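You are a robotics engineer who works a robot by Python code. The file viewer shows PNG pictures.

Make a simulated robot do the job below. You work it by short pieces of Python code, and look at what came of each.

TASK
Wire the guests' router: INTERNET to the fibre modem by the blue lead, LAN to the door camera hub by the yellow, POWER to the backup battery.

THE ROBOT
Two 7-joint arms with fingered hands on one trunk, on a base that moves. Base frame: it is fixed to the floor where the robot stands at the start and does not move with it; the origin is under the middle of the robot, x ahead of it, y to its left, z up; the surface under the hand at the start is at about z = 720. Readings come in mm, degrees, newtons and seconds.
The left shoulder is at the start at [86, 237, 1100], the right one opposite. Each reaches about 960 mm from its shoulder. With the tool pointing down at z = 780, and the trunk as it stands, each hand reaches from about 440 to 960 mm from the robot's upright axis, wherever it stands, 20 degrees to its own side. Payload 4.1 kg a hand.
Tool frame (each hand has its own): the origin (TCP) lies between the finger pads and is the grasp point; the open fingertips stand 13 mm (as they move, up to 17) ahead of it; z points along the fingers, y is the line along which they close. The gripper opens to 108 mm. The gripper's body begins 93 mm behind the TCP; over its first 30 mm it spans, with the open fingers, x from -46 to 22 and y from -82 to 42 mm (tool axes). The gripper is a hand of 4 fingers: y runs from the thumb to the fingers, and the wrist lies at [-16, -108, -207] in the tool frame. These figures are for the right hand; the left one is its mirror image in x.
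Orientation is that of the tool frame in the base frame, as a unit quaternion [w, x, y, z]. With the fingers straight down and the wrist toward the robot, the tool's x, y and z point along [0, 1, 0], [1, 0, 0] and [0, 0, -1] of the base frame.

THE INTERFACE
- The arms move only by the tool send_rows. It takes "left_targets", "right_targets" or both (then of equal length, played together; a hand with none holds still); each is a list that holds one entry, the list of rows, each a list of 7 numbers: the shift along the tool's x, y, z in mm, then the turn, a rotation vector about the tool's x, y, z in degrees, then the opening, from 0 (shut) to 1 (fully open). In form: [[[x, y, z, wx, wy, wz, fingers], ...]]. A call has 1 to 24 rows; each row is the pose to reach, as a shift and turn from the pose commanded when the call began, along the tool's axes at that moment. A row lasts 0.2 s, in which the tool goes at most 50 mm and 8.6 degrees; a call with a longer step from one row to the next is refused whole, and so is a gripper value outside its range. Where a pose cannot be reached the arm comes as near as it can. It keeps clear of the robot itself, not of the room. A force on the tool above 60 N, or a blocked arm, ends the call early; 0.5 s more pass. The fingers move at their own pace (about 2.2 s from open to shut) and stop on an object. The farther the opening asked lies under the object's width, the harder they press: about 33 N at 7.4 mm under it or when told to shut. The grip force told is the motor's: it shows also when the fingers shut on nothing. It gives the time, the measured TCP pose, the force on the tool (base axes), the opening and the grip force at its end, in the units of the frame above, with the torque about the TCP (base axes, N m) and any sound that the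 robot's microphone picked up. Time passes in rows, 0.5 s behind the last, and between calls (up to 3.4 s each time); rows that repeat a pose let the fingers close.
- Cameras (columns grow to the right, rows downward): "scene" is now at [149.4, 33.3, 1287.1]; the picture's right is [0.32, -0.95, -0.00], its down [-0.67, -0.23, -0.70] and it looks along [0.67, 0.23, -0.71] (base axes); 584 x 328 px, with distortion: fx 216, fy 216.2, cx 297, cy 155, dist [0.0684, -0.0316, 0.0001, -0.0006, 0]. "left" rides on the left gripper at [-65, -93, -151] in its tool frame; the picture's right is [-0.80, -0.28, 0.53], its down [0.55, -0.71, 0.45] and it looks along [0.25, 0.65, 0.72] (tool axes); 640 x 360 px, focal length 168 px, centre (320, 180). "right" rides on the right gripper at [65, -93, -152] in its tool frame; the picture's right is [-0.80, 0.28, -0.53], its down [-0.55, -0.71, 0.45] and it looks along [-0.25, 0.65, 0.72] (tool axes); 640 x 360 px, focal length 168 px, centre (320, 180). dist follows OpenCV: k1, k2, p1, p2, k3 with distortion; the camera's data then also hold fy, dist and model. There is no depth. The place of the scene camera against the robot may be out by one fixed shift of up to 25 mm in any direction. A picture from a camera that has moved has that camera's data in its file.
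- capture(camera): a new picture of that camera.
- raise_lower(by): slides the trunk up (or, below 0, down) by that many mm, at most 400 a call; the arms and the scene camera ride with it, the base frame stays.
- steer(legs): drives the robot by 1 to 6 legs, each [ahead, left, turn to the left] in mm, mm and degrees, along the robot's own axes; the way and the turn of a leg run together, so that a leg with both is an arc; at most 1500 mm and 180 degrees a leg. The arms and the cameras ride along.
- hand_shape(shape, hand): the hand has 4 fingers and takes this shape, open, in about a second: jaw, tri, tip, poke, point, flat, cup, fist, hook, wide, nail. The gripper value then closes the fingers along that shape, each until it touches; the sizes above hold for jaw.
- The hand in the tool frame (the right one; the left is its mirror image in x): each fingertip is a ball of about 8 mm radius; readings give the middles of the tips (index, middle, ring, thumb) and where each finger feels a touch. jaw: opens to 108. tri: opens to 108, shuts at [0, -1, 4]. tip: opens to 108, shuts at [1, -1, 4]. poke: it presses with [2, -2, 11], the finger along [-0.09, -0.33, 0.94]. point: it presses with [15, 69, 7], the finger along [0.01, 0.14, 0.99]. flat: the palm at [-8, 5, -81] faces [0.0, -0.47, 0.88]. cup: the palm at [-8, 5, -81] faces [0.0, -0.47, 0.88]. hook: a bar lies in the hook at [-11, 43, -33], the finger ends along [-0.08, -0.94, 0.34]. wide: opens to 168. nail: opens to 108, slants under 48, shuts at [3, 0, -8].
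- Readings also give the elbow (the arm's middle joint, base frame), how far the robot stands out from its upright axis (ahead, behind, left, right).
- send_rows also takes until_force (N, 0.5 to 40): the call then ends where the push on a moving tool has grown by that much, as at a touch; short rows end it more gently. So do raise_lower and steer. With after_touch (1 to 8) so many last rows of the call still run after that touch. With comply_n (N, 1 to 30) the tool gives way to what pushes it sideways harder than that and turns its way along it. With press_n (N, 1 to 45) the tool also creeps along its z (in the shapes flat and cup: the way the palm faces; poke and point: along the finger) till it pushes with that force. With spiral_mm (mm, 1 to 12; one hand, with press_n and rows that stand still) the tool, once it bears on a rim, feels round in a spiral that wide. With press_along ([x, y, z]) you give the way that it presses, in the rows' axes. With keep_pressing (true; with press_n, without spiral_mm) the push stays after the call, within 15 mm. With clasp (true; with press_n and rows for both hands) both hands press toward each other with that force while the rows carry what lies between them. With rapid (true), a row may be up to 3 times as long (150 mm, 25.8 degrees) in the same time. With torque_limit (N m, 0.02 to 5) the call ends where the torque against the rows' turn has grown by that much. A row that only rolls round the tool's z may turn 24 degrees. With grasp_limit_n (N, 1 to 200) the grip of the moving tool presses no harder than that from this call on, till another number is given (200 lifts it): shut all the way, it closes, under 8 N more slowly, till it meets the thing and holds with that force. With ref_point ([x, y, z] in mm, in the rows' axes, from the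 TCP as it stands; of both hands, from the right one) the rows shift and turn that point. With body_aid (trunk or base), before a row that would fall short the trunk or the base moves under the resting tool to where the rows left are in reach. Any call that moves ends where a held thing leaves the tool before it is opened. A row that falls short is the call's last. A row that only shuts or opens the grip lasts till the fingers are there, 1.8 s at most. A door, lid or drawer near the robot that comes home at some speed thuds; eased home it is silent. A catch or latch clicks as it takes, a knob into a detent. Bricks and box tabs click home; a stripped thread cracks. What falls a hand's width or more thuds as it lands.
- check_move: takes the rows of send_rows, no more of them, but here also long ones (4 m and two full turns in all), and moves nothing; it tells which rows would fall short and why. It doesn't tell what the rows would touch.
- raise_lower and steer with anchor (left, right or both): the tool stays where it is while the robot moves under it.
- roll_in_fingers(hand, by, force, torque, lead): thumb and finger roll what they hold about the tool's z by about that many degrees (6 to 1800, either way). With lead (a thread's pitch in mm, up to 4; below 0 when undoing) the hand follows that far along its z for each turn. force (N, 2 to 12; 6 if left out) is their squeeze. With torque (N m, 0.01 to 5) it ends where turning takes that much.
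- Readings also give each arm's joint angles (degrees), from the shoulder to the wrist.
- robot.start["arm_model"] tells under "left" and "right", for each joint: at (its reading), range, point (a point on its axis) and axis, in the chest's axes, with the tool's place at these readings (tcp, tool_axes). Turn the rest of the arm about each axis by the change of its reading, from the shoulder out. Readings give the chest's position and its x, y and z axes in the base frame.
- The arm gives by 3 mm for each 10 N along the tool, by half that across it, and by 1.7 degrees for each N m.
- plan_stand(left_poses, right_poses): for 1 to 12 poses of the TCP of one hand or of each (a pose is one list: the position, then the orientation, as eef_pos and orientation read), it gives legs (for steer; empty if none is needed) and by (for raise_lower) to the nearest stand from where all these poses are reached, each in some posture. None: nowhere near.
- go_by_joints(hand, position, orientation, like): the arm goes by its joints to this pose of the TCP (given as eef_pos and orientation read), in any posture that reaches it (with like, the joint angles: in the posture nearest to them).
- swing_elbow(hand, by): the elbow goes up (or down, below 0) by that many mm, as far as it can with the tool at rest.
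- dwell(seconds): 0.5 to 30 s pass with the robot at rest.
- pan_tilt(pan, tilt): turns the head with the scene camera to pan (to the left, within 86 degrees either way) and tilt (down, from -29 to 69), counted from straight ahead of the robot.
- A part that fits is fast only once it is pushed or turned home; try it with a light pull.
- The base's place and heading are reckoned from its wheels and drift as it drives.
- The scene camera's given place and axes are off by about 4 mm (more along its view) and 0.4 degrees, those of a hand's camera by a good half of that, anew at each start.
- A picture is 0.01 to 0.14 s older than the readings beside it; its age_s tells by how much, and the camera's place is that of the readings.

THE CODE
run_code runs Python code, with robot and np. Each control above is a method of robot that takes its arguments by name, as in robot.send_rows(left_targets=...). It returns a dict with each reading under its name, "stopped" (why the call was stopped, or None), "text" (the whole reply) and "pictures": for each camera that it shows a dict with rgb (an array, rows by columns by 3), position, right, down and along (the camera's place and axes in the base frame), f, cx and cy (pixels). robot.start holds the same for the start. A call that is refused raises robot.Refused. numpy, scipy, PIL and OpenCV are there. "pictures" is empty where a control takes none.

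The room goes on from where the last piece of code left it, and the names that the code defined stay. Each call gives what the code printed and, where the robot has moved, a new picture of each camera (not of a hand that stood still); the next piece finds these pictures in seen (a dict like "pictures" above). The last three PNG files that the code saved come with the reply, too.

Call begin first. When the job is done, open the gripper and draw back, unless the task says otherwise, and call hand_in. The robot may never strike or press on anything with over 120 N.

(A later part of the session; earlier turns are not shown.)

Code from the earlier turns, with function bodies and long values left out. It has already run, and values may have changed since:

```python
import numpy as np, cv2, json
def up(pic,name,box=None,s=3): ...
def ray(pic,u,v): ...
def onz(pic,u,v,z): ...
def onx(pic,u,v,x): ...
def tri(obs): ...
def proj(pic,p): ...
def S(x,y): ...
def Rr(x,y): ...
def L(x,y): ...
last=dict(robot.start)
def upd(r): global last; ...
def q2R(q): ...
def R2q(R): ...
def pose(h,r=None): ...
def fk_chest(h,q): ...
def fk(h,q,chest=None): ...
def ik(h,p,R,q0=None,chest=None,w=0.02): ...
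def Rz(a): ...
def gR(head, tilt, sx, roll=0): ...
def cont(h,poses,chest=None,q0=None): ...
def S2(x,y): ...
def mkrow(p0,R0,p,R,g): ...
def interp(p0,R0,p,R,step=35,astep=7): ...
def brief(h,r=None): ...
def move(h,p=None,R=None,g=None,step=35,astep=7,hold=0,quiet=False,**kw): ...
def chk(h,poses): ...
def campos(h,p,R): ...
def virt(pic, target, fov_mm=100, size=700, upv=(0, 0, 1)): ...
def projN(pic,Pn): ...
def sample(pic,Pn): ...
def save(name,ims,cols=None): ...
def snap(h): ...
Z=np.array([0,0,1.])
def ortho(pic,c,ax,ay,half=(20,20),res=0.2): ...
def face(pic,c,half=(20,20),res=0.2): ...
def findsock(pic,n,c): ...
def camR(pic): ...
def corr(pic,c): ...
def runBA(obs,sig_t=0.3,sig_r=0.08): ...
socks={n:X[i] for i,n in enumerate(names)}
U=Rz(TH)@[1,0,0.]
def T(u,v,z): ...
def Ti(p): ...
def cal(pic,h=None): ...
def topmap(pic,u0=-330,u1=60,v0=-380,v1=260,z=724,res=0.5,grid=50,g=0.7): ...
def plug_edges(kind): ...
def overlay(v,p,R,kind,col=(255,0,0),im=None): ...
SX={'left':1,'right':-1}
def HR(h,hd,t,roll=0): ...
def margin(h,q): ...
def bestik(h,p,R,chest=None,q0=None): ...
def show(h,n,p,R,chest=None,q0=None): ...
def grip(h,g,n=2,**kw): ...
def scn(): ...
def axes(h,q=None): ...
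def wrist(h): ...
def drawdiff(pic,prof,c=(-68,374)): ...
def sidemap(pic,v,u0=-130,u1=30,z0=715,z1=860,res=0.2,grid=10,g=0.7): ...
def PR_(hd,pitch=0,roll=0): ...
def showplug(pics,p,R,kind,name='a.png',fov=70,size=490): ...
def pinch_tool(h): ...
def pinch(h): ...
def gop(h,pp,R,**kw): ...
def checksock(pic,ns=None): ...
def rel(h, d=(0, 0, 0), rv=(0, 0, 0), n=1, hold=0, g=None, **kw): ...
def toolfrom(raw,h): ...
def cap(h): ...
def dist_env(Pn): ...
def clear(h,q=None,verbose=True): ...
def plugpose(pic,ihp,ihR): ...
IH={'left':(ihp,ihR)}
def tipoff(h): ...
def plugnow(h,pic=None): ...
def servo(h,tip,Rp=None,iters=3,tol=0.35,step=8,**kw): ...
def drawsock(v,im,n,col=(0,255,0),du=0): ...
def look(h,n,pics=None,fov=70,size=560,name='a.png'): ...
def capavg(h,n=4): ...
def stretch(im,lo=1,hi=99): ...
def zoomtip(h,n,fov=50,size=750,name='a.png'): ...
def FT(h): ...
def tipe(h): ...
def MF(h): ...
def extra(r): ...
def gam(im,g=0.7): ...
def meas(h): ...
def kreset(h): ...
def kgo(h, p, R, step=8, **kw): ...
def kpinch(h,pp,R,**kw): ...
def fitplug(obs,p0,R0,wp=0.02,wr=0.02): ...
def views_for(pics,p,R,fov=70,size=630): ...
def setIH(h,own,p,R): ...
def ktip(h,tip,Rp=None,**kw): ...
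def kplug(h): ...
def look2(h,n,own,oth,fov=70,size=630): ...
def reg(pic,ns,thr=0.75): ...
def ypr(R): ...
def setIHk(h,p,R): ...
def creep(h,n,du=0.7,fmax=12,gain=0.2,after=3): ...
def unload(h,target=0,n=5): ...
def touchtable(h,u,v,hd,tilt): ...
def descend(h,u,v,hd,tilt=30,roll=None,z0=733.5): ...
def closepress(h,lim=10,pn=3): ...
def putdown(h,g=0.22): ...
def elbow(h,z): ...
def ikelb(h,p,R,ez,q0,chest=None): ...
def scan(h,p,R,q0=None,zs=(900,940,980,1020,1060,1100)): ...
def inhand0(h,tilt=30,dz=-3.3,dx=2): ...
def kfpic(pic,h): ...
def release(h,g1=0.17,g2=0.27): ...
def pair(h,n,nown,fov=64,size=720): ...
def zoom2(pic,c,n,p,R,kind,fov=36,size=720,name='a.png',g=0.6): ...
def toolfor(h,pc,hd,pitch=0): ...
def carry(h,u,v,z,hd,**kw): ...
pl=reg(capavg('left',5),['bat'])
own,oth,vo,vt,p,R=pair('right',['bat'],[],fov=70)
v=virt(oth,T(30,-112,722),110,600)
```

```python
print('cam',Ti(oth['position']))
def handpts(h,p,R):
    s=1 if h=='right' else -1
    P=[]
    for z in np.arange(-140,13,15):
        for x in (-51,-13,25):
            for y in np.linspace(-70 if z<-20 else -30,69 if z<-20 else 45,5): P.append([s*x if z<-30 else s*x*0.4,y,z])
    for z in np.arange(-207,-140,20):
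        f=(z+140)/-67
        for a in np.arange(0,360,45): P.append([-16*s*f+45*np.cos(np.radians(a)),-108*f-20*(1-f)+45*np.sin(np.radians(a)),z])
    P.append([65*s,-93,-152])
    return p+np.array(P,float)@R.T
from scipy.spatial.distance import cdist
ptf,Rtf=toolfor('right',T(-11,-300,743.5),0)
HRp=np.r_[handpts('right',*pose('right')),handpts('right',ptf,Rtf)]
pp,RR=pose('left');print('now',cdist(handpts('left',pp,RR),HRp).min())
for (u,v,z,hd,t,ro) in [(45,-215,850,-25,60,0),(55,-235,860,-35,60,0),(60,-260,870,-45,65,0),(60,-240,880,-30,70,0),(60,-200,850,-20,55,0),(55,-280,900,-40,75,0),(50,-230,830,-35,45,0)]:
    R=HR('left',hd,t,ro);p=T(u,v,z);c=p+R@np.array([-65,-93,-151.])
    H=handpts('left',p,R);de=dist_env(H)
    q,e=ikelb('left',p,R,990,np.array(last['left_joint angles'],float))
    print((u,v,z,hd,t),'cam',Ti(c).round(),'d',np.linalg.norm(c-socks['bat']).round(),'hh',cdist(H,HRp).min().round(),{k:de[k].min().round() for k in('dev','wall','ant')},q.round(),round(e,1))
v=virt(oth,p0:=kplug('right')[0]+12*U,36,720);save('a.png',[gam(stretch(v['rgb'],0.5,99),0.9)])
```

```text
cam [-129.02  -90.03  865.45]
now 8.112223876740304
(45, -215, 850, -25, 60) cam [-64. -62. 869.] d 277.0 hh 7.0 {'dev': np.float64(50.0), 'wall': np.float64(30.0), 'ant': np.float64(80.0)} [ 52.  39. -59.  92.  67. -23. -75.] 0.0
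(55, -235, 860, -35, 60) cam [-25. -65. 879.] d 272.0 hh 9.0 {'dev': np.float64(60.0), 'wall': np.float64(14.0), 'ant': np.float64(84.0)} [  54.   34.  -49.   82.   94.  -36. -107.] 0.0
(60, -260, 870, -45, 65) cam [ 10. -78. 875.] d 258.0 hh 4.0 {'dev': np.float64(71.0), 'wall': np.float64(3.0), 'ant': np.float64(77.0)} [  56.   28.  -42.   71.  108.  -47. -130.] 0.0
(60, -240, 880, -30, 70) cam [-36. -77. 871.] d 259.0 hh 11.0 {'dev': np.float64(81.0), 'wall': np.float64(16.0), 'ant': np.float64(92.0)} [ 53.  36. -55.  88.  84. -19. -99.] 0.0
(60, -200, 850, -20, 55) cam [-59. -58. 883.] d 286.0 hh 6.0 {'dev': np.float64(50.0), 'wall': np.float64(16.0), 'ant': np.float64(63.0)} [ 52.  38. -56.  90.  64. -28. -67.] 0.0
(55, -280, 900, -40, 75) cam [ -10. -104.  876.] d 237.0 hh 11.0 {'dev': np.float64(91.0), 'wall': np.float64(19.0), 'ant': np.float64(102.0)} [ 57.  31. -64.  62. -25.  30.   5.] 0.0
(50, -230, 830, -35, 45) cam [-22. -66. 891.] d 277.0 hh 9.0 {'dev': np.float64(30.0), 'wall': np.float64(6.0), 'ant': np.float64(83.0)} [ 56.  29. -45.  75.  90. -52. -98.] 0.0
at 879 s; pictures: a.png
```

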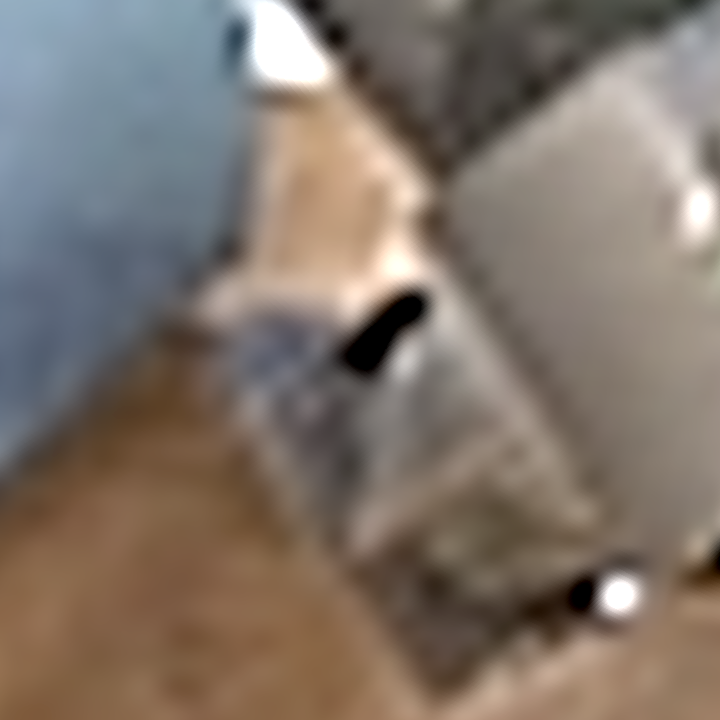

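```python
def armsph(h,q):
    q=np.array(q,float);p,R,J=fk(h,q);a=axes(h,q)[5]*(1 if h=='left' else -1)
    W=p+R@np.array([16*SX[h],-108,-207.])
    S_=[(W,50),(W+62*a,40),(p+R@np.array([-65*SX[h],-93,-152.]),22),(J[3],65),(J[6],38)]
    fa=J[4]
    S_+=[(W+62*a+(fa+40*a-W-62*a)*s,38) for s in np.linspace(0,1,7)]+[(fa+(J[3]-fa)*s,55) for s in np.linspace(0,1,3)]
    S_+=[(x,0) for x in handpts(h,p,R)]
    return np.array([s[0] for s in S_]),np.array([s[1] for s in S_])
def armarm(ql,qr):
    a,ra=armsph('left',ql);b,rb=armsph('right',qr);D=cdist(a,b)-ra[:,None]-rb;i=np.unravel_index(D.argmin(),D.shape);return round(D.min()),tuple(int(k) for k in i)
qr0=np.array(last['right_joint angles'],float);qr1,_=ikelb('right',ptf,Rtf,990,qr0)
ql0=np.array(last['left_joint angles'],float);print('now',armarm(ql0,qr0),armarm(ql0,qr1))
for (u,v,z,hd,t,ro) in [(-70,-190,850,40,60,0),(-60,-190,850,30,60,0),(-80,-200,840,35,50,0),(-100,-210,830,30,50,0),(-60,-175,845,50,60,0),(-100,-200,800,40,40,0),(-130,-230,800,25,45,0)]:
    R=HR('left',hd,t,ro);p=T(u,v,z);c=p+R@np.array([-65,-93,-151.]);d=Ti(c)-Ti(socks['bat'])
    for ez in (980,1050):
        q,e=ikelb('left',p,R,ez,ql0)
        print((u,v,z,hd,t),'cam',Ti(c).round(),'d',np.linalg.norm(d).round(),'el',np.degrees(np.arctan2(d[2],np.hypot(*d[:2]))).round(),'az',np.degrees(np.arctan2(d[1],-d[0])).round(),armarm(q,qr0),armarm(q,qr1),q.round(),round(e,1),clear('left',q,False))
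```

```text
now (14, (104, 63)) (11, (133, 79))
(-70, -190, 850, 40, 60) cam [-255. -224.  869.] d 294.0 el 25.0 az 17.0 (5, (149, 64)) (9, (119, 38)) [ 59.  26. -84. 104.  -6. -94.  31.] 0.0 127
(-70, -190, 850, 40, 60) cam [-255. -224.  869.] d 294.0 el 25.0 az 17.0 (5, (149, 64)) (9, (119, 38)) [ 70.  28. -98. 106.   3. -94.  45.] 0.0 127
(-60, -190, 850, 30, 60) cam [-248. -191.  869.] d 298.0 el 25.0 az 24.0 (3, (98, 19)) (6, (119, 38)) [ 57.  30. -83. 106.  -9. -82.  26.] 0.0 127
(-60, -190, 850, 30, 60) cam [-248. -191.  869.] d 298.0 el 25.0 az 24.0 (3, (98, 19)) (6, (119, 38)) [ 69.  33. -97. 108.  -3. -82.  40.] 0.0 127
(-80, -200, 840, 35, 50) cam [-262. -214.  887.] d 311.0 el 27.0 az 18.0 (6, (159, 79)) (4, (179, 69)) [ 57.  29. -81. 108.  -0. -86.  31.] 0.0 145
(-80, -200, 840, 35, 50) cam [-262. -214.  887.] d 311.0 el 27.0 az 18.0 (6, (159, 79)) (4, (179, 69)) [ 69.  31. -94. 110.   6. -84.  45.] 0.0 145
(-100, -210, 830, 30, 50) cam [-283. -208.  877.] d 326.0 el 24.0 az 18.0 (2, (143, 54)) (6, (129, 23)) [ 57.  29. -84. 111.  -2. -83.  32.] 0.0 135
(-100, -210, 830, 30, 50) cam [-283. -208.  877.] d 326.0 el 24.0 az 18.0 (2, (143, 54)) (6, (129, 23)) [ 69.  32. -97. 112.   4. -82.  46.] 0.0 135
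(-60, -175, 845, 50, 60) cam [-236. -240.  864.] d 272.0 el 26.0 az 14.0 (2, (44, 17)) (7, (118, 39)) [  60.   23.  -84.   99.   -3. -100.   35.] 0.0 122
(-60, -175, 845, 50, 60) cam [-236. -240.  864.] d 272.0 el 26.0 az 14.0 (2, (44, 17)) (7, (118, 39)) [  71.   25.  -97.  101.    9. -100.   49.] 0.0 122
(-100, -200, 800, 40, 40) cam [-272. -223.  874.] d 311.0 el 25.0 az 16.0 (3, (113, 54)) (5, (99, 23)) [ 57.  29. -83. 108.   6. -85.  42.] 0.0 132
(-100, -200, 800, 40, 40) cam [-272. -223.  874.] d 311.0 el 25.0 az 16.0 (3, (113, 54)) (5, (99, 23)) [ 69.  31. -96. 109.  12. -82.  55.] 0.0 132
(-130, -230, 800, 25, 45) cam [-308. -210.  861.] d 341.0 el 20.0 az 16.0 (7, (159, 73)) (6, (114, 205)) [ 57.  29. -88. 112.  -0. -78.  35.] 0.0 120
(-130, -230, 800, 25, 45) cam [-308. -210.  861.] d 341.0 el 20.0 az 16.0 (7, (159, 73)) (6, (114, 205)) [  70.   31. -101.  113.    3.  -76.   50.] 0.0 120
at 879 s; pictures: none, as the robot has not moved
```

```python
move('left',T(40,-185,852),HR('left',-14,60,0),step=8,astep=3,until_force=4);clear('left')
print(armarm(last['left_joint angles'],last['right_joint angles']),armarm(last['left_joint angles'],qr1))
print(socks['bat'],Ti(socks['bat']))
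ktip('right',socks['bat']-12*U,until_force=3)
ktip('right',socks['bat']-6*U,until_force=3)
brief('right');clear('right')
own,oth,vo,vt,p,R=pair('right',['bat'],[],fov=60)
print(Ti(p),Ti(p+R@tipoff('right')))
v=zoom2(oth,socks['bat']-8*U,'bat',p,R,'dc',fov=36,name='c.png',g=0.9)
```

```text
left pos [766.2, 55.4, 851.6] F [0.0, 0.2, 0.2] M [0.0, 0.02, -0.02] w 13.5 gf 0.1 q [51, 42, -66, 96, 26, -20, -30] elb [370, 429, 993] stop=None ['right_touch: [[4.1, 6.2, -7.5], -, -, [3.3, -5.6, -7.8]]', "left joints allow a turn about the tool's z of: [240.0, -70.0]"]
   err [-0.5  0.4 -0.4] 0.3
   clear left [('dev', (111, 2)), ('cab', (127, 3)), ('table', (130, 2))]
(13, (89, 49)) (6, (134, 64))
[741.78 -64.14 743.87] [   0.01 -299.99  743.87]
   meas-target [-0.61 -0.29 -0.06] ang 0.32
   meas-target [0.42 0.13 0.49] ang 0.32
right pos [719.9, -66.8, 743.0] F [-0.1, 0.2, 0.6] M [-0.01, -0.04, 0.01] w 7.3 gf 14.7 q [53, 43, -72, 93, 65, -22, -49] elb [379, -432, 1000] stop=None ['right_touch: [[1.5, 5.8, -7.0], -, -, [1.2, -5.7, -6.9]]', "right joints allow a turn about the tool's z of: [70.0, -240.0]"]
   clear right [('tray', (28, 0)), ('shelf', (33, 2)), ('fig', (71, 0))]
   reg bat 0.9 -3.2 -2.2
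   shift [1.16 0.15 0.6 ]
[ -26.85 -299.95  744.03] [  -5.85 -299.92  744.03]
at 883 s; pictures: scene, right, left, a.png, b.png, c.png
```

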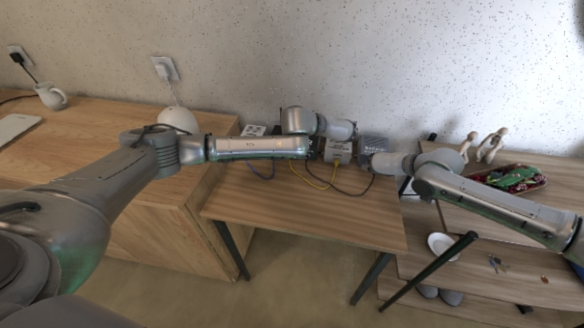

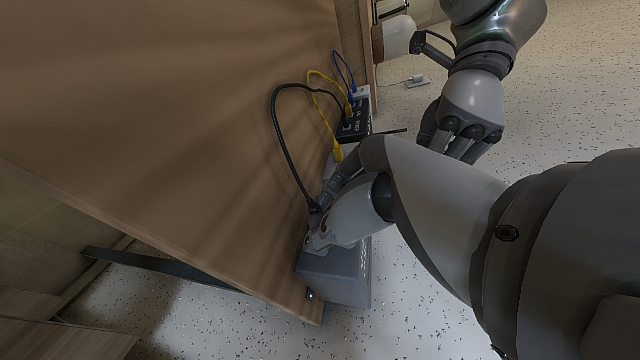

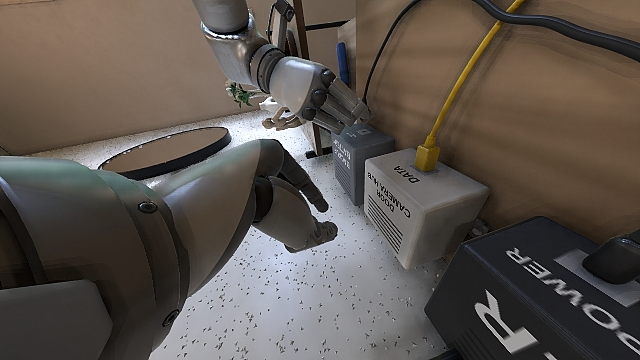

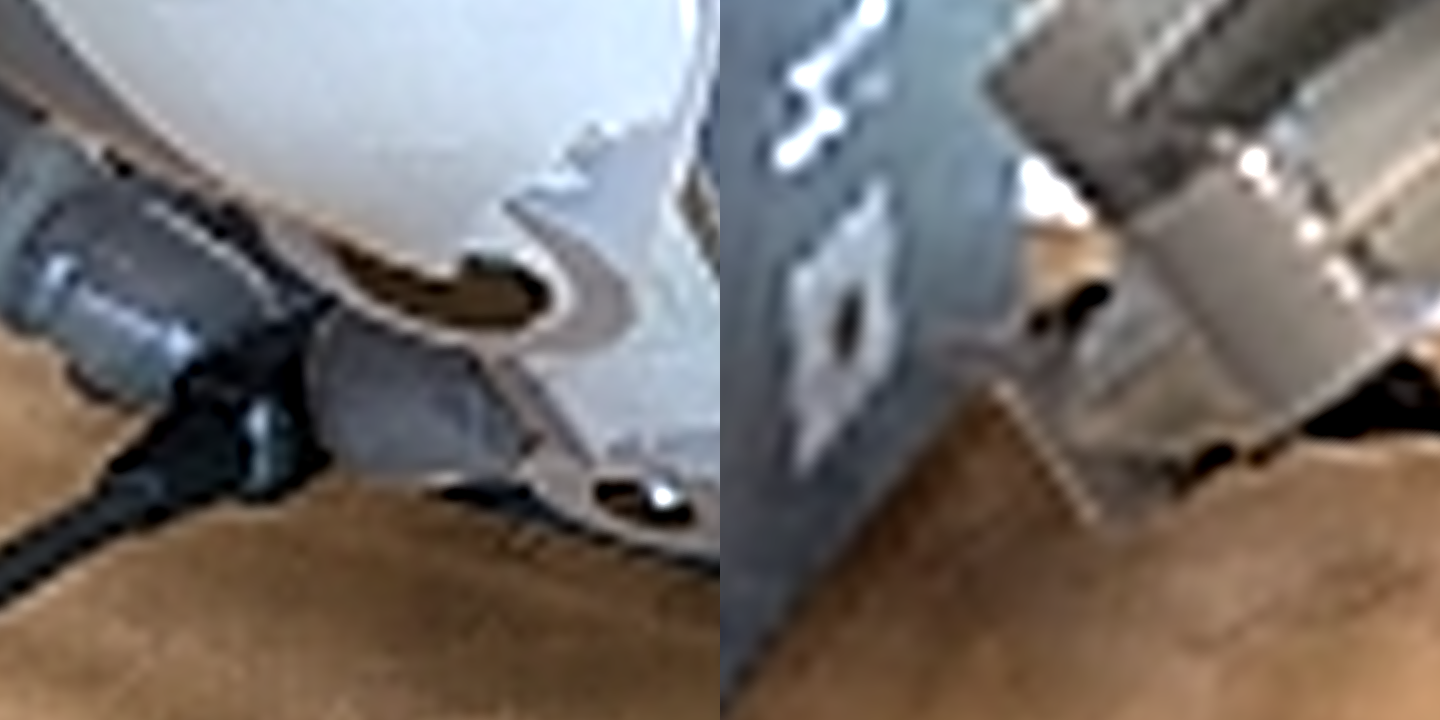

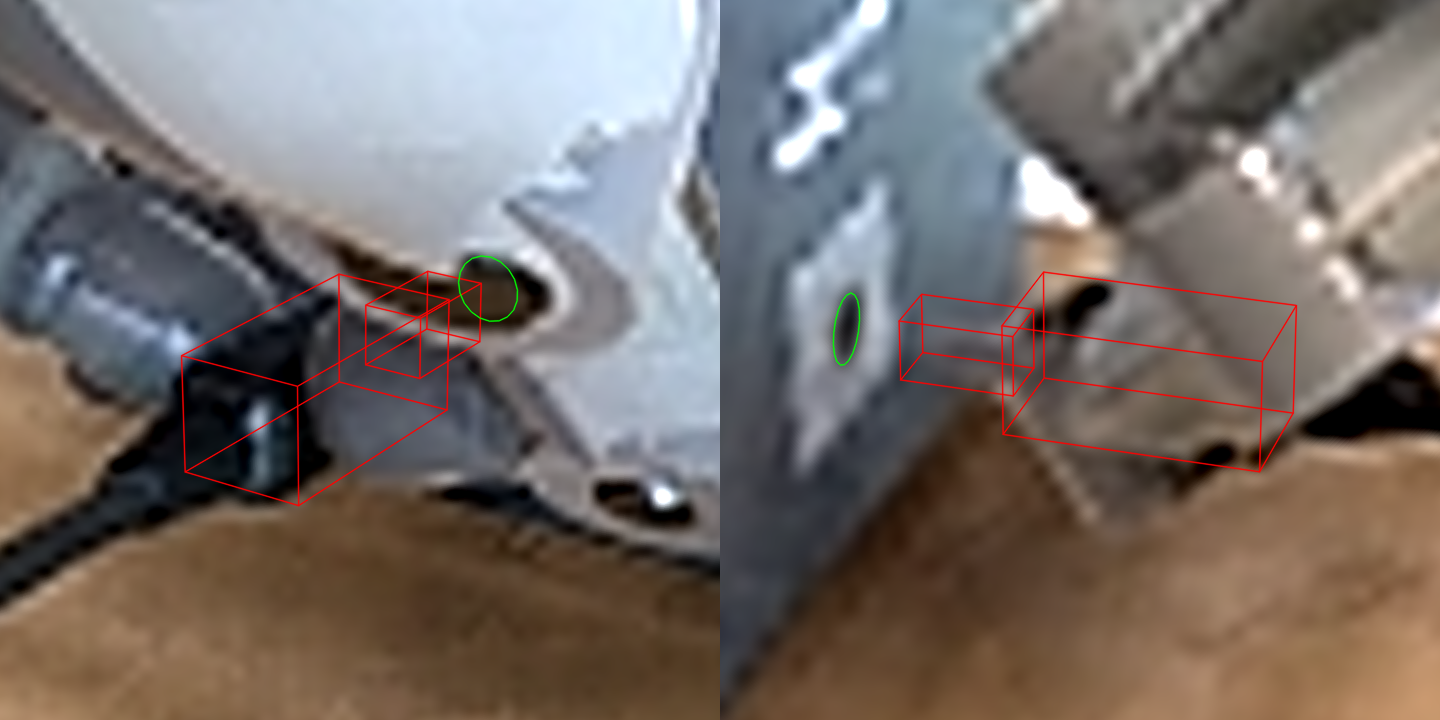

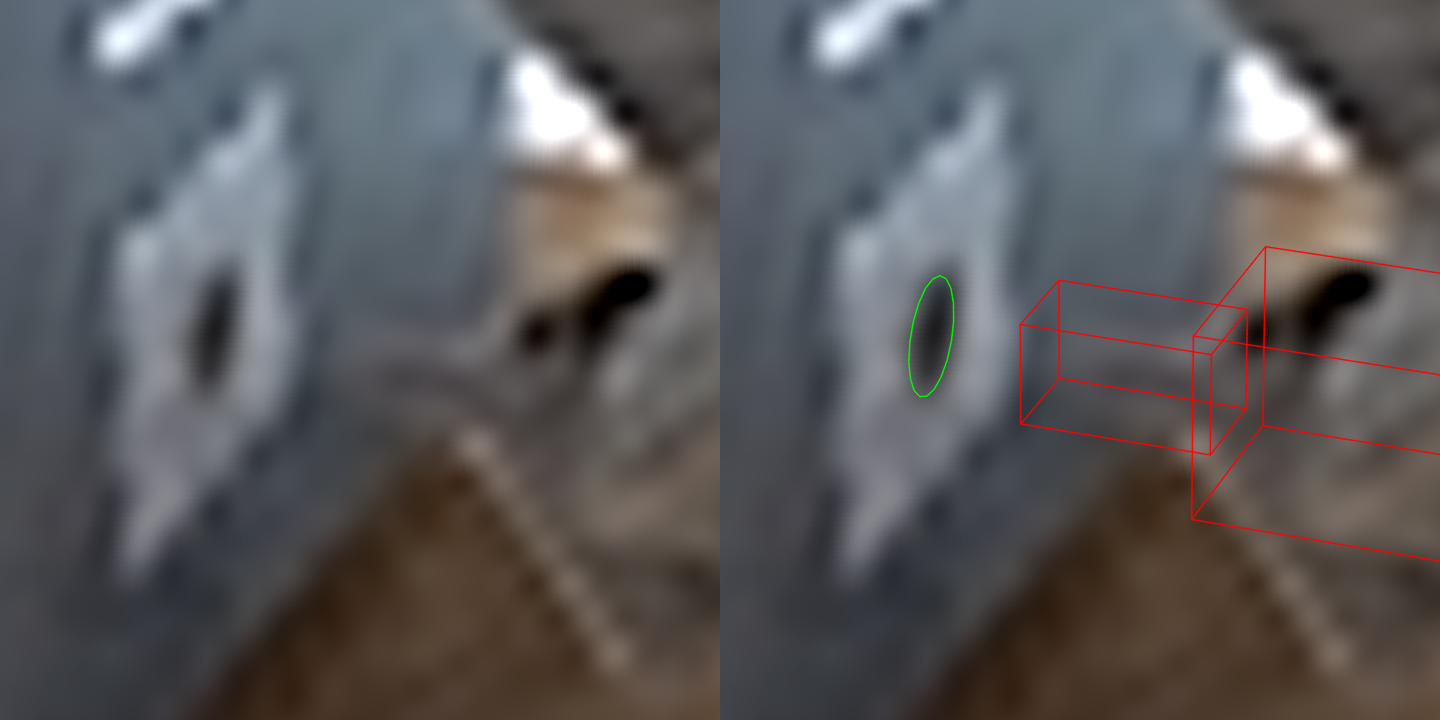

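```python
ktip('right',socks['bat']-2*U,until_force=3)
s=creep('right',7,du=0.7,fmax=2.2)
def lookbat(name='c.png',fov=36):
    pl=capavg('left',6);pl['position']=oth['position']
    pe,Re=pose('right');p=pe+Re@IH['right'][0];R=Re@IH['right'][1]
    zoom2(pl,socks['bat']-6*U,'bat',p,R,'dc',fov=fov,name=name,g=0.8);return pl
pl=lookbat()
```

```text
meas-target [-0.74 -0.77 -1.  ] ang 0.49
0 lat [0. 0.] F [ 0.06 -0.27 -0.15] tip [  -2.48 -301.2   743.2 ] gf 14.4 w 7.3 [] 
1 lat [0. 0.] F [0.22 0.02 0.01] tip [  -1.48 -300.42  741.9 ] gf 14.9 w 7.9 [] 
2 lat [0. 0.] F [-0.24  0.37 -0.14] tip [   1.86 -299.54  743.7 ] gf 14.9 w 7.9 [] 
3 lat [0. 0.] F [-0.25  0.04 -0.14] tip [   1.54 -299.7   743.7 ] gf 15.0 w 7.6 [] 
4 lat [0. 0.] F [ 0.28 -0.11 -0.33] tip [   0.75 -299.6   743.6 ] gf 15.0 w 7.9 [] 
5 lat [0. 0.] F [ 0.04  0.43 -0.47] tip [   0.75 -299.6   743.6 ] gf 14.9 w 8.2 [] 
6 lat [0. 0.] F [-0.94 -1.58 -0.2 ] tip [   3.36 -300.44  744.3 ] gf 16.3 w 8.2 []
at 894 s; pictures: scene, right, c.png
```

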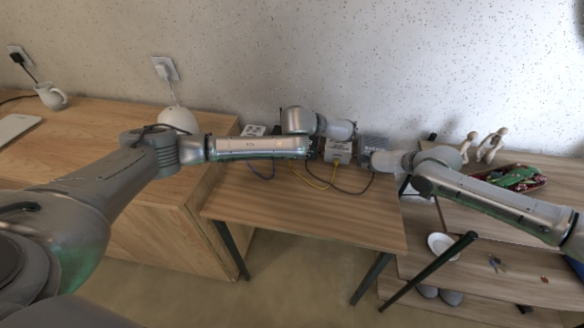

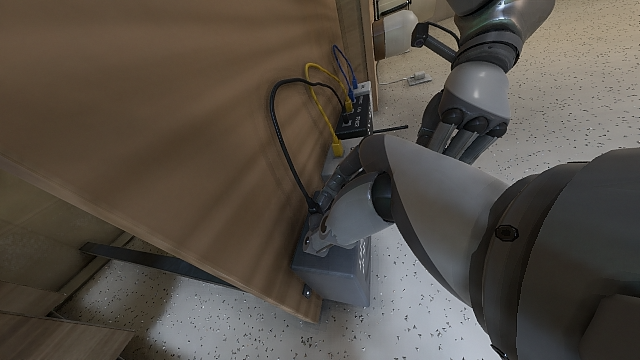

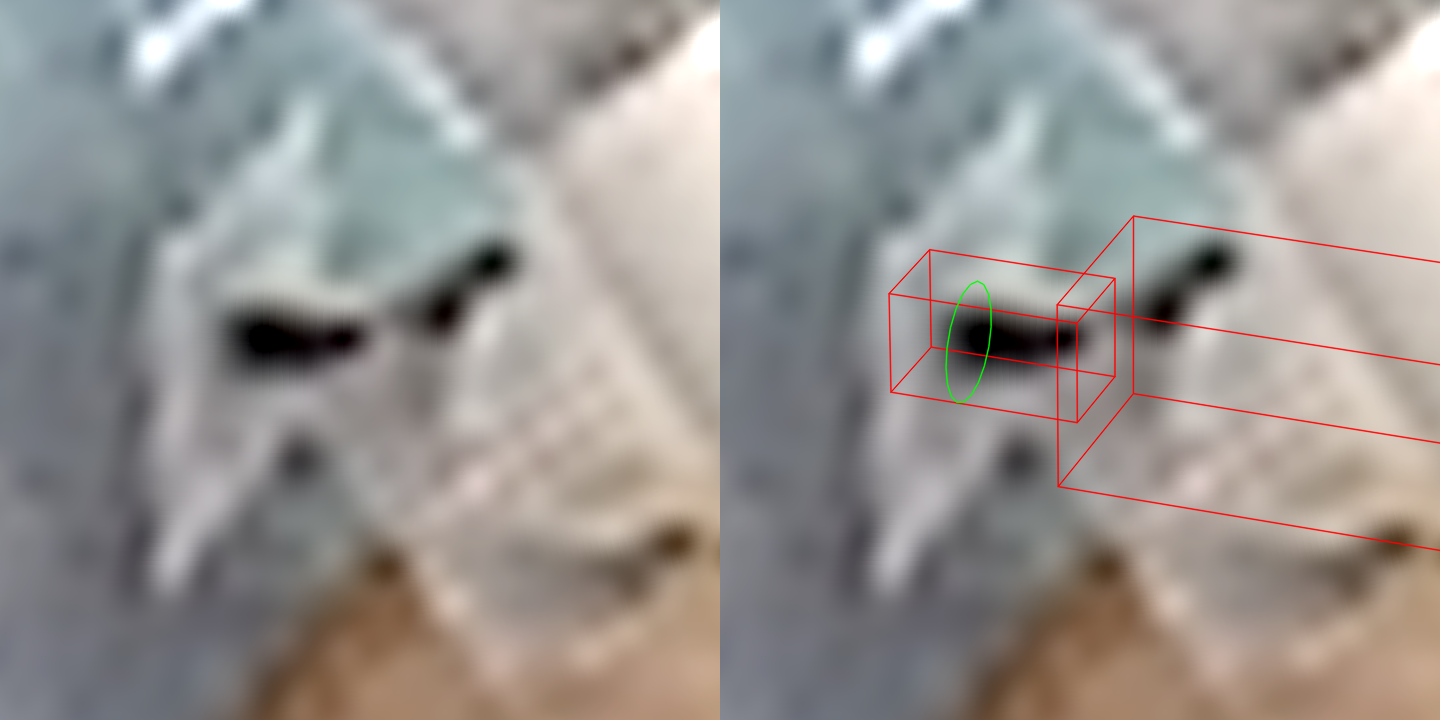

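```python
s=creep('right',7,du=0.6,fmax=6.5)
print(last.get('right_touch'))
pl=lookbat()
```

```text
0 lat [-0.32  0.  ] F [-0.56 -2.51  0.35] tip [   3.56 -300.47  744.4 ] gf 32.8 w 7.0 [] 
1 lat [-0.5  0. ] F [-2.54 -2.36  0.66] tip [   3.86 -300.54  744.3 ] gf 33.0 w 7.1 [] 
2 lat [-0.47  0.13] F [-2.82 -0.4  -0.86] tip [   3.65 -300.58  745.4 ] gf 33.0 w 7.0 [] 
3 lat [ 0.   -0.17] F [-3.1  -0.62  0.14] tip [   3.94 -300.61  745.25] gf 33.0 w 7.1 [] 
4 lat [-0.12  0.  ] F [-3.08 -0.47  0.08] tip [   3.94 -300.61  745.25] gf 33.3 w 7.1 [] 
5 lat [0. 0.] F [-4.45 -0.65 -0.7 ] tip [   5.04 -299.95  743.6 ] gf 33.3 w 7.1 [] 
6 lat [-0.13 -0.14] F [-5.05 -0.49 -0.89] tip [   5.53 -300.02  743.7 ] gf 33.2 w 7.1 [] 
[[1.2, 6.6, -4.7], None, None, [-0.8, -6.2, -5.4]]
at 903 s; pictures: scene, c.png
```

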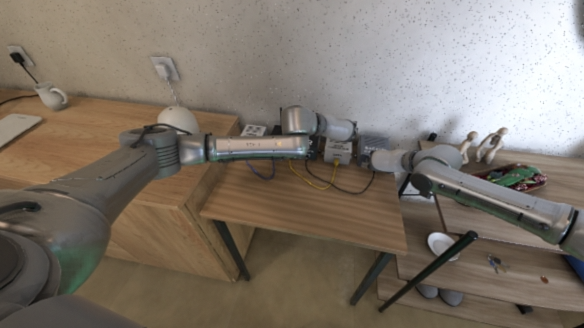

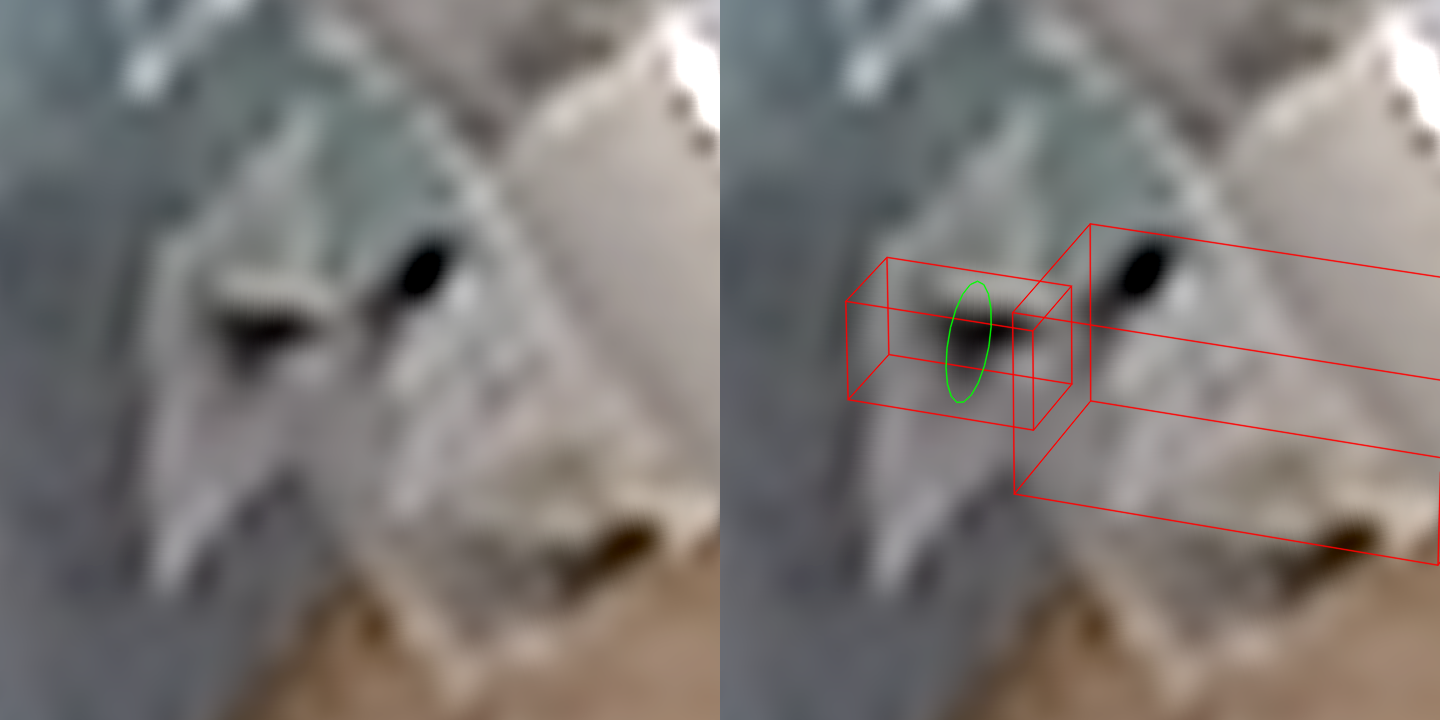

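```python
s=creep('right',14,du=0.7,fmax=15)
print(last.get('right_touch'))
pl=lookbat(fov=50)
```

```text
0 lat [ 0.   -0.18] F [-5.84 -0.51  0.69] tip [   5.91 -300.29  743.67] gf 33.5 w 7.1 [] 
1 lat [0.   0.14] F [-7.38 -1.27  1.25] tip [   5.21 -301.81  743.27] gf 32.7 w 7.5 [] 
2 lat [-0.25  0.25] F [-8.61  0.27  0.7 ] tip [   5.69 -301.98  743.4 ] gf 33.0 w 7.5 [] 
3 lat [0.   0.14] F [-8.41  0.13  1.03] tip [   5.69 -301.98  743.4 ] gf 32.4 w 7.5 [] 
4 lat [0.   0.21] F [-9.02  0.27 -0.49] tip [   6.84 -301.59  743.87] gf 33.0 w 7.5 [] 
5 lat [0. 0.] F [-10.31   0.01  -0.8 ] tip [   6.86 -301.49  744.47] gf 33.1 w 7.6 [] 
6 lat [ 0.   -0.16] F [-11.35  -1.54   0.52] tip [   7.29 -301.28  744.17] gf 32.8 w 8.2 [] 
7 lat [-0.31  0.  ] F [-12.09   0.02  -0.39] tip [   7.83 -301.02  744.44] gf 33.0 w 8.3 [] 
8 lat [0. 0.] F [-11.73  -0.08  -0.61] tip [   7.93 -301.03  744.54] gf 32.8 w 8.3 [] 
9 lat [ 0.   -0.12] F [-8.94  1.25 -0.91] tip [  11.1  -301.44  743.54] gf 33.0 w 8.3 ['heard: snap'] 
10 lat [ 0.25 -0.18] F [-9.17  1.13 -0.15] tip [  11.5  -301.39  743.54] gf 32.7 w 8.2 [] 
11 lat [0.23 0.  ] F [-10.16   1.07   0.23] tip [  11.82 -300.52  743.74] gf 32.7 w 8.3 [] 
12 lat [0.21 0.  ] F [-13.22   1.     0.06] tip [  11.93 -300.43  743.64] gf 33.2 w 8.3 [] other touch
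[[0.1, 5.4, -4.2], None, [-30.1, 17.8, -29.1], [-2.8, -7.0, -5.1]]
at 920 s; pictures: scene, right, c.png
```

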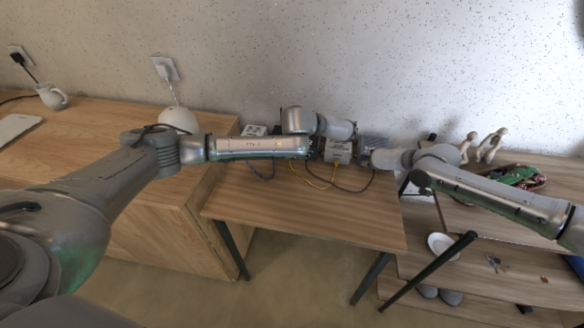

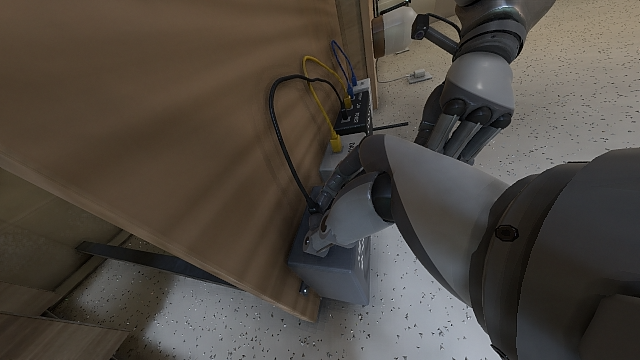

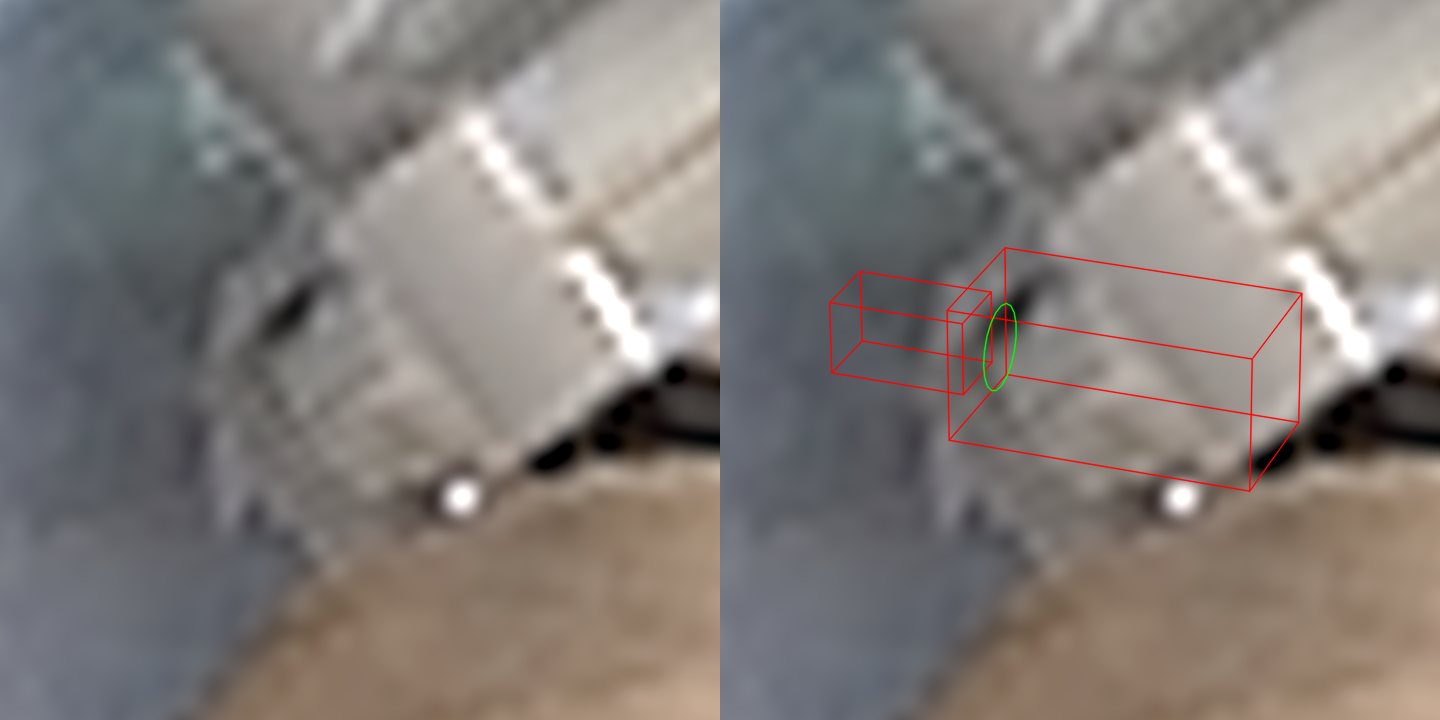

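```python
unload('right',0);unload('right',2.5);unload('right',1.0)
grip('right',0.14,n=2);brief('right')
rel('right',-4*U+1*Z,n=2,until_force=3);print(MF('right'))
rel('right',-8*U+20*Z,n=6,until_force=3);brief('right');clear('right')
pl=capavg('left',6);pl['position']=oth['position']
v=virt(pl,socks['bat']-10*U,60,720);save('a.png',[gam(stretch(v['rgb'],0.2,99.5),0.8)])
```

```text
F [ 0.69 -0.06  0.04] tip [  12.04 -301.2   745.33] []
  F [1.84 0.   0.25] tip [  10.15 -300.99  744.03] []
  F [1.84 0.   0.25] tip [  10.15 -300.99  744.03] []
right pos [733.7, -66.2, 742.7] F [0.2, -0.3, 0.5] M [0.02, 0.0, 0.01] w 14.7 gf 0.0 q [55, 42, -74, 89, 70, -21, -52] elb [390, -420, 1010] stop=None ["right joints allow a turn about the tool's z of: [70.0, -230.0]"]
[-0.83  0.61  0.5 ]
right pos [723.4, -66.2, 762.6] F [0.0, 0.1, -0.3] M [-0.02, 0.01, -0.03] w 16.4 gf 0.1 q [54, 44, -72, 94, 65, -24, -48] elb [382, -435, 1013] stop=None ["right joints allow a turn about the tool's z of: [80.0, -240.0]"]
   clear right [('tray', (44, 2)), ('shelf', (45, 2)), ('fig', (69, 0))]
at 931 s; pictures: scene, right, a.png
```

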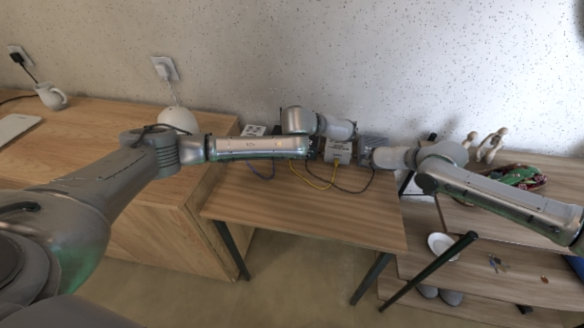

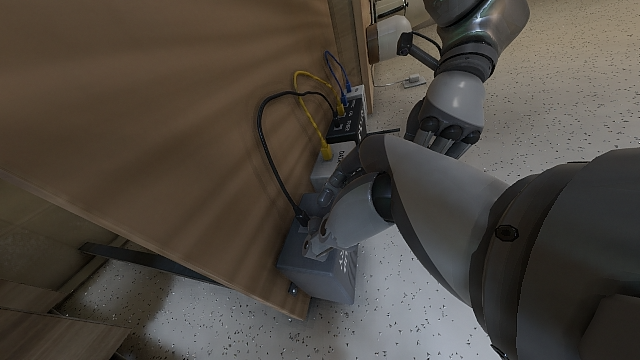

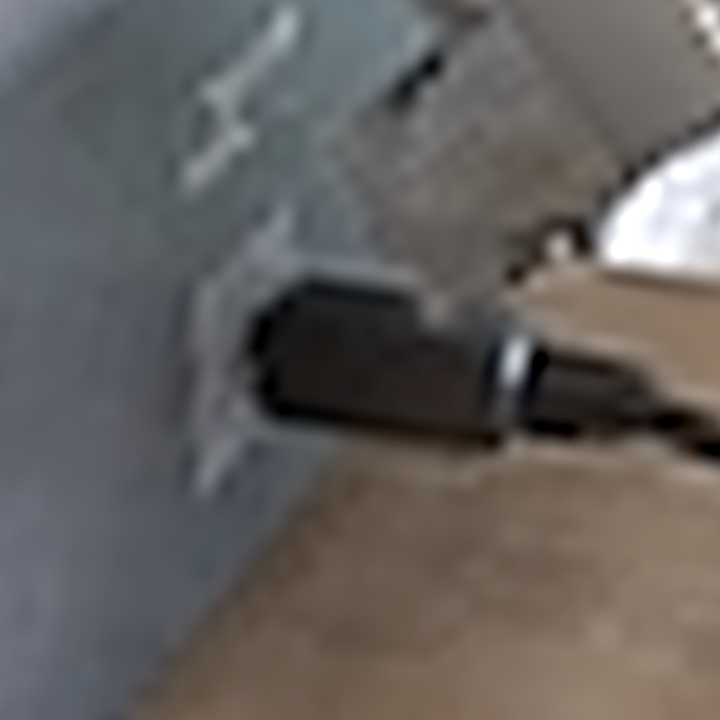

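```python
move('left',T(0,-140,875),HR('left',-5,55,0),step=15,astep=4,until_force=5);clear('left')
rel('right',-20*U+25*Z,n=4,until_force=4);clear('right')
rel('right',-40*U+80*Z,n=5);brief('right');clear('right')
move('right',T(-140,-290,900),HR('right',-10,35,0),step=25,astep=5);clear('right')
```

```text
left pos [722.5, 93.9, 875.8] F [-0.5, -0.3, 0.5] M [0.01, 0.0, -0.01] w 13.5 gf 0.0 q [46, 47, -60, 109, 22, -36, -20] elb [344, 462, 990] stop=None ["left joints allow a turn about the tool's z of: [240.0, -70.0]"]
   err [ 1.2 -0.6  0.8] 0.3
   clear left [('cab', (124, 3)), ('table', (169, 2)), ('diff', (175, 3))]
   clear right [('tray', (45, 2)), ('shelf', (62, 2)), ('post', (83, 2))]
right pos [664.3, -76.1, 867.7] F [0.0, -0.2, -0.2] M [0.02, -0.02, 0.02] w 16.4 gf 0.1 q [54, 54, -65, 115, 57, -34, -33] elb [359, -485, 1049] stop=None ["right joints allow a turn about the tool's z of: [100.0, -240.0]"]
   clear right [('tray', (104, 2)), ('post', (120, 2)), ('shelf', (133, 2))]
right pos [599.4, -72.4, 900.7] F [0.1, 0.4, -0.1] M [0.0, -0.02, -0.02] w 16.4 gf 0.1 q [51, 53, -60, 129, 40, -54, -9] elb [348, -486, 1033] stop=None ["right joints allow a turn about the tool's z of: [120.0, -250.0]"]
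   err [-2.2 -0.2  0.7] 0.5
   clear right [('post', (184, 2)), ('tray', (195, 2)), ('shelf', (199, 2))]
at 938 s; pictures: scene, right, left
```

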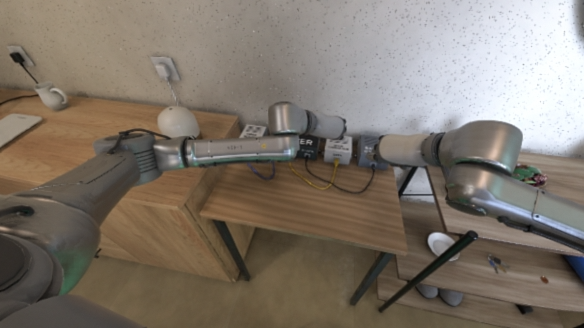

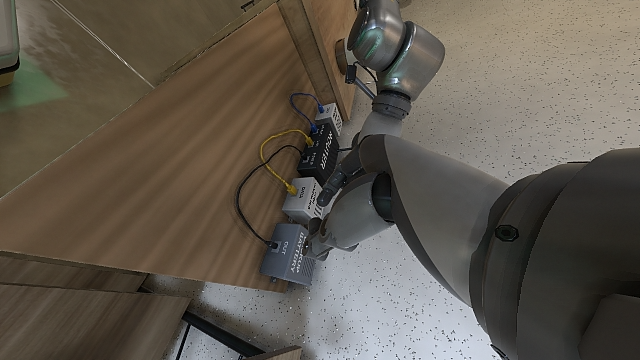

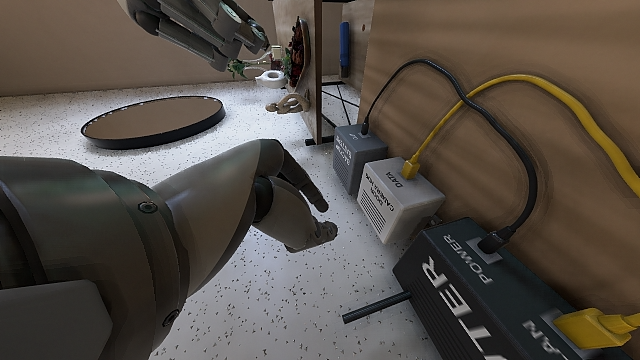

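```python
move('right',T(-200,-400,1020),HR('right',-5,35,0),step=30,astep=5);clear('right')
views={}
def look(u,v,z,hd,t,names):
    R=HR('left',hd,t,0);q,e=ikelb('left',T(u,v,z),R,1020,np.array(last['left_joint angles'],float))
    H=handpts('left',T(u,v,z),R);de=dist_env(H);print('plan',q.round(),round(e,1),clear('left',q,False),{k:round(float(de[k].min())) for k in('dev','wall','ant','cab')},armarm(q,last['right_joint angles']))
    move('left',T(u,v,z),R,step=25,astep=5);clear('left')
    if last['left_elbow'][2]<980: elbow('left',1010)
    pl=capavg('left',5);print('cam',Ti(pl['position']))
    for n in names: views[n]=pl
look(20,-230,860,-10,45,['bat','hub'])
save('a.png',[gam(stretch(virt(views[n],socks[n]-10*U,70,600)['rgb'],0.2,99.7),0.75) for n in('hub','bat')])
```

```text
right pos [557.6, -188.5, 1022.6] F [-0.8, -0.3, 0.1] M [-0.05, -0.01, 0.01] w 16.4 gf 0.0 q [57, 82, -51, 140, 76, -43, -26] elb [251, -582, 1180] stop=None ["right joints allow a turn about the tool's z of: [30.0, -180.0]"]
   err [1.4 0.4 2.6] 0.7
   clear right [('post', (271, 2)), ('tray', (292, 2)), ('fig', (299, 4))]
plan [ 59.  38. -67.  96.  43. -35. -28.] 0.0 136 {'dev': 60, 'wall': 59, 'ant': 110, 'cab': 370} (134, (24, 169))
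left pos [751.0, 8.8, 861.5] F [-0.1, 0.3, 0.5] M [0.0, 0.01, 0.02] w 13.5 gf 0.1 q [60, 39, -69, 97, 42, -34, -25] elb [411, 395, 1028] stop=None ["left joints allow a turn about the tool's z of: [230.0, -70.0]"]
   err [-1.6  1.   1.5] 0.5
   clear left [('wall', (141, 4)), ('dev', (162, 2)), ('ant', (165, 4))]
cam [-116.64 -111.97  924.44]
at 941 s; pictures: scene, right, left, a.png
```

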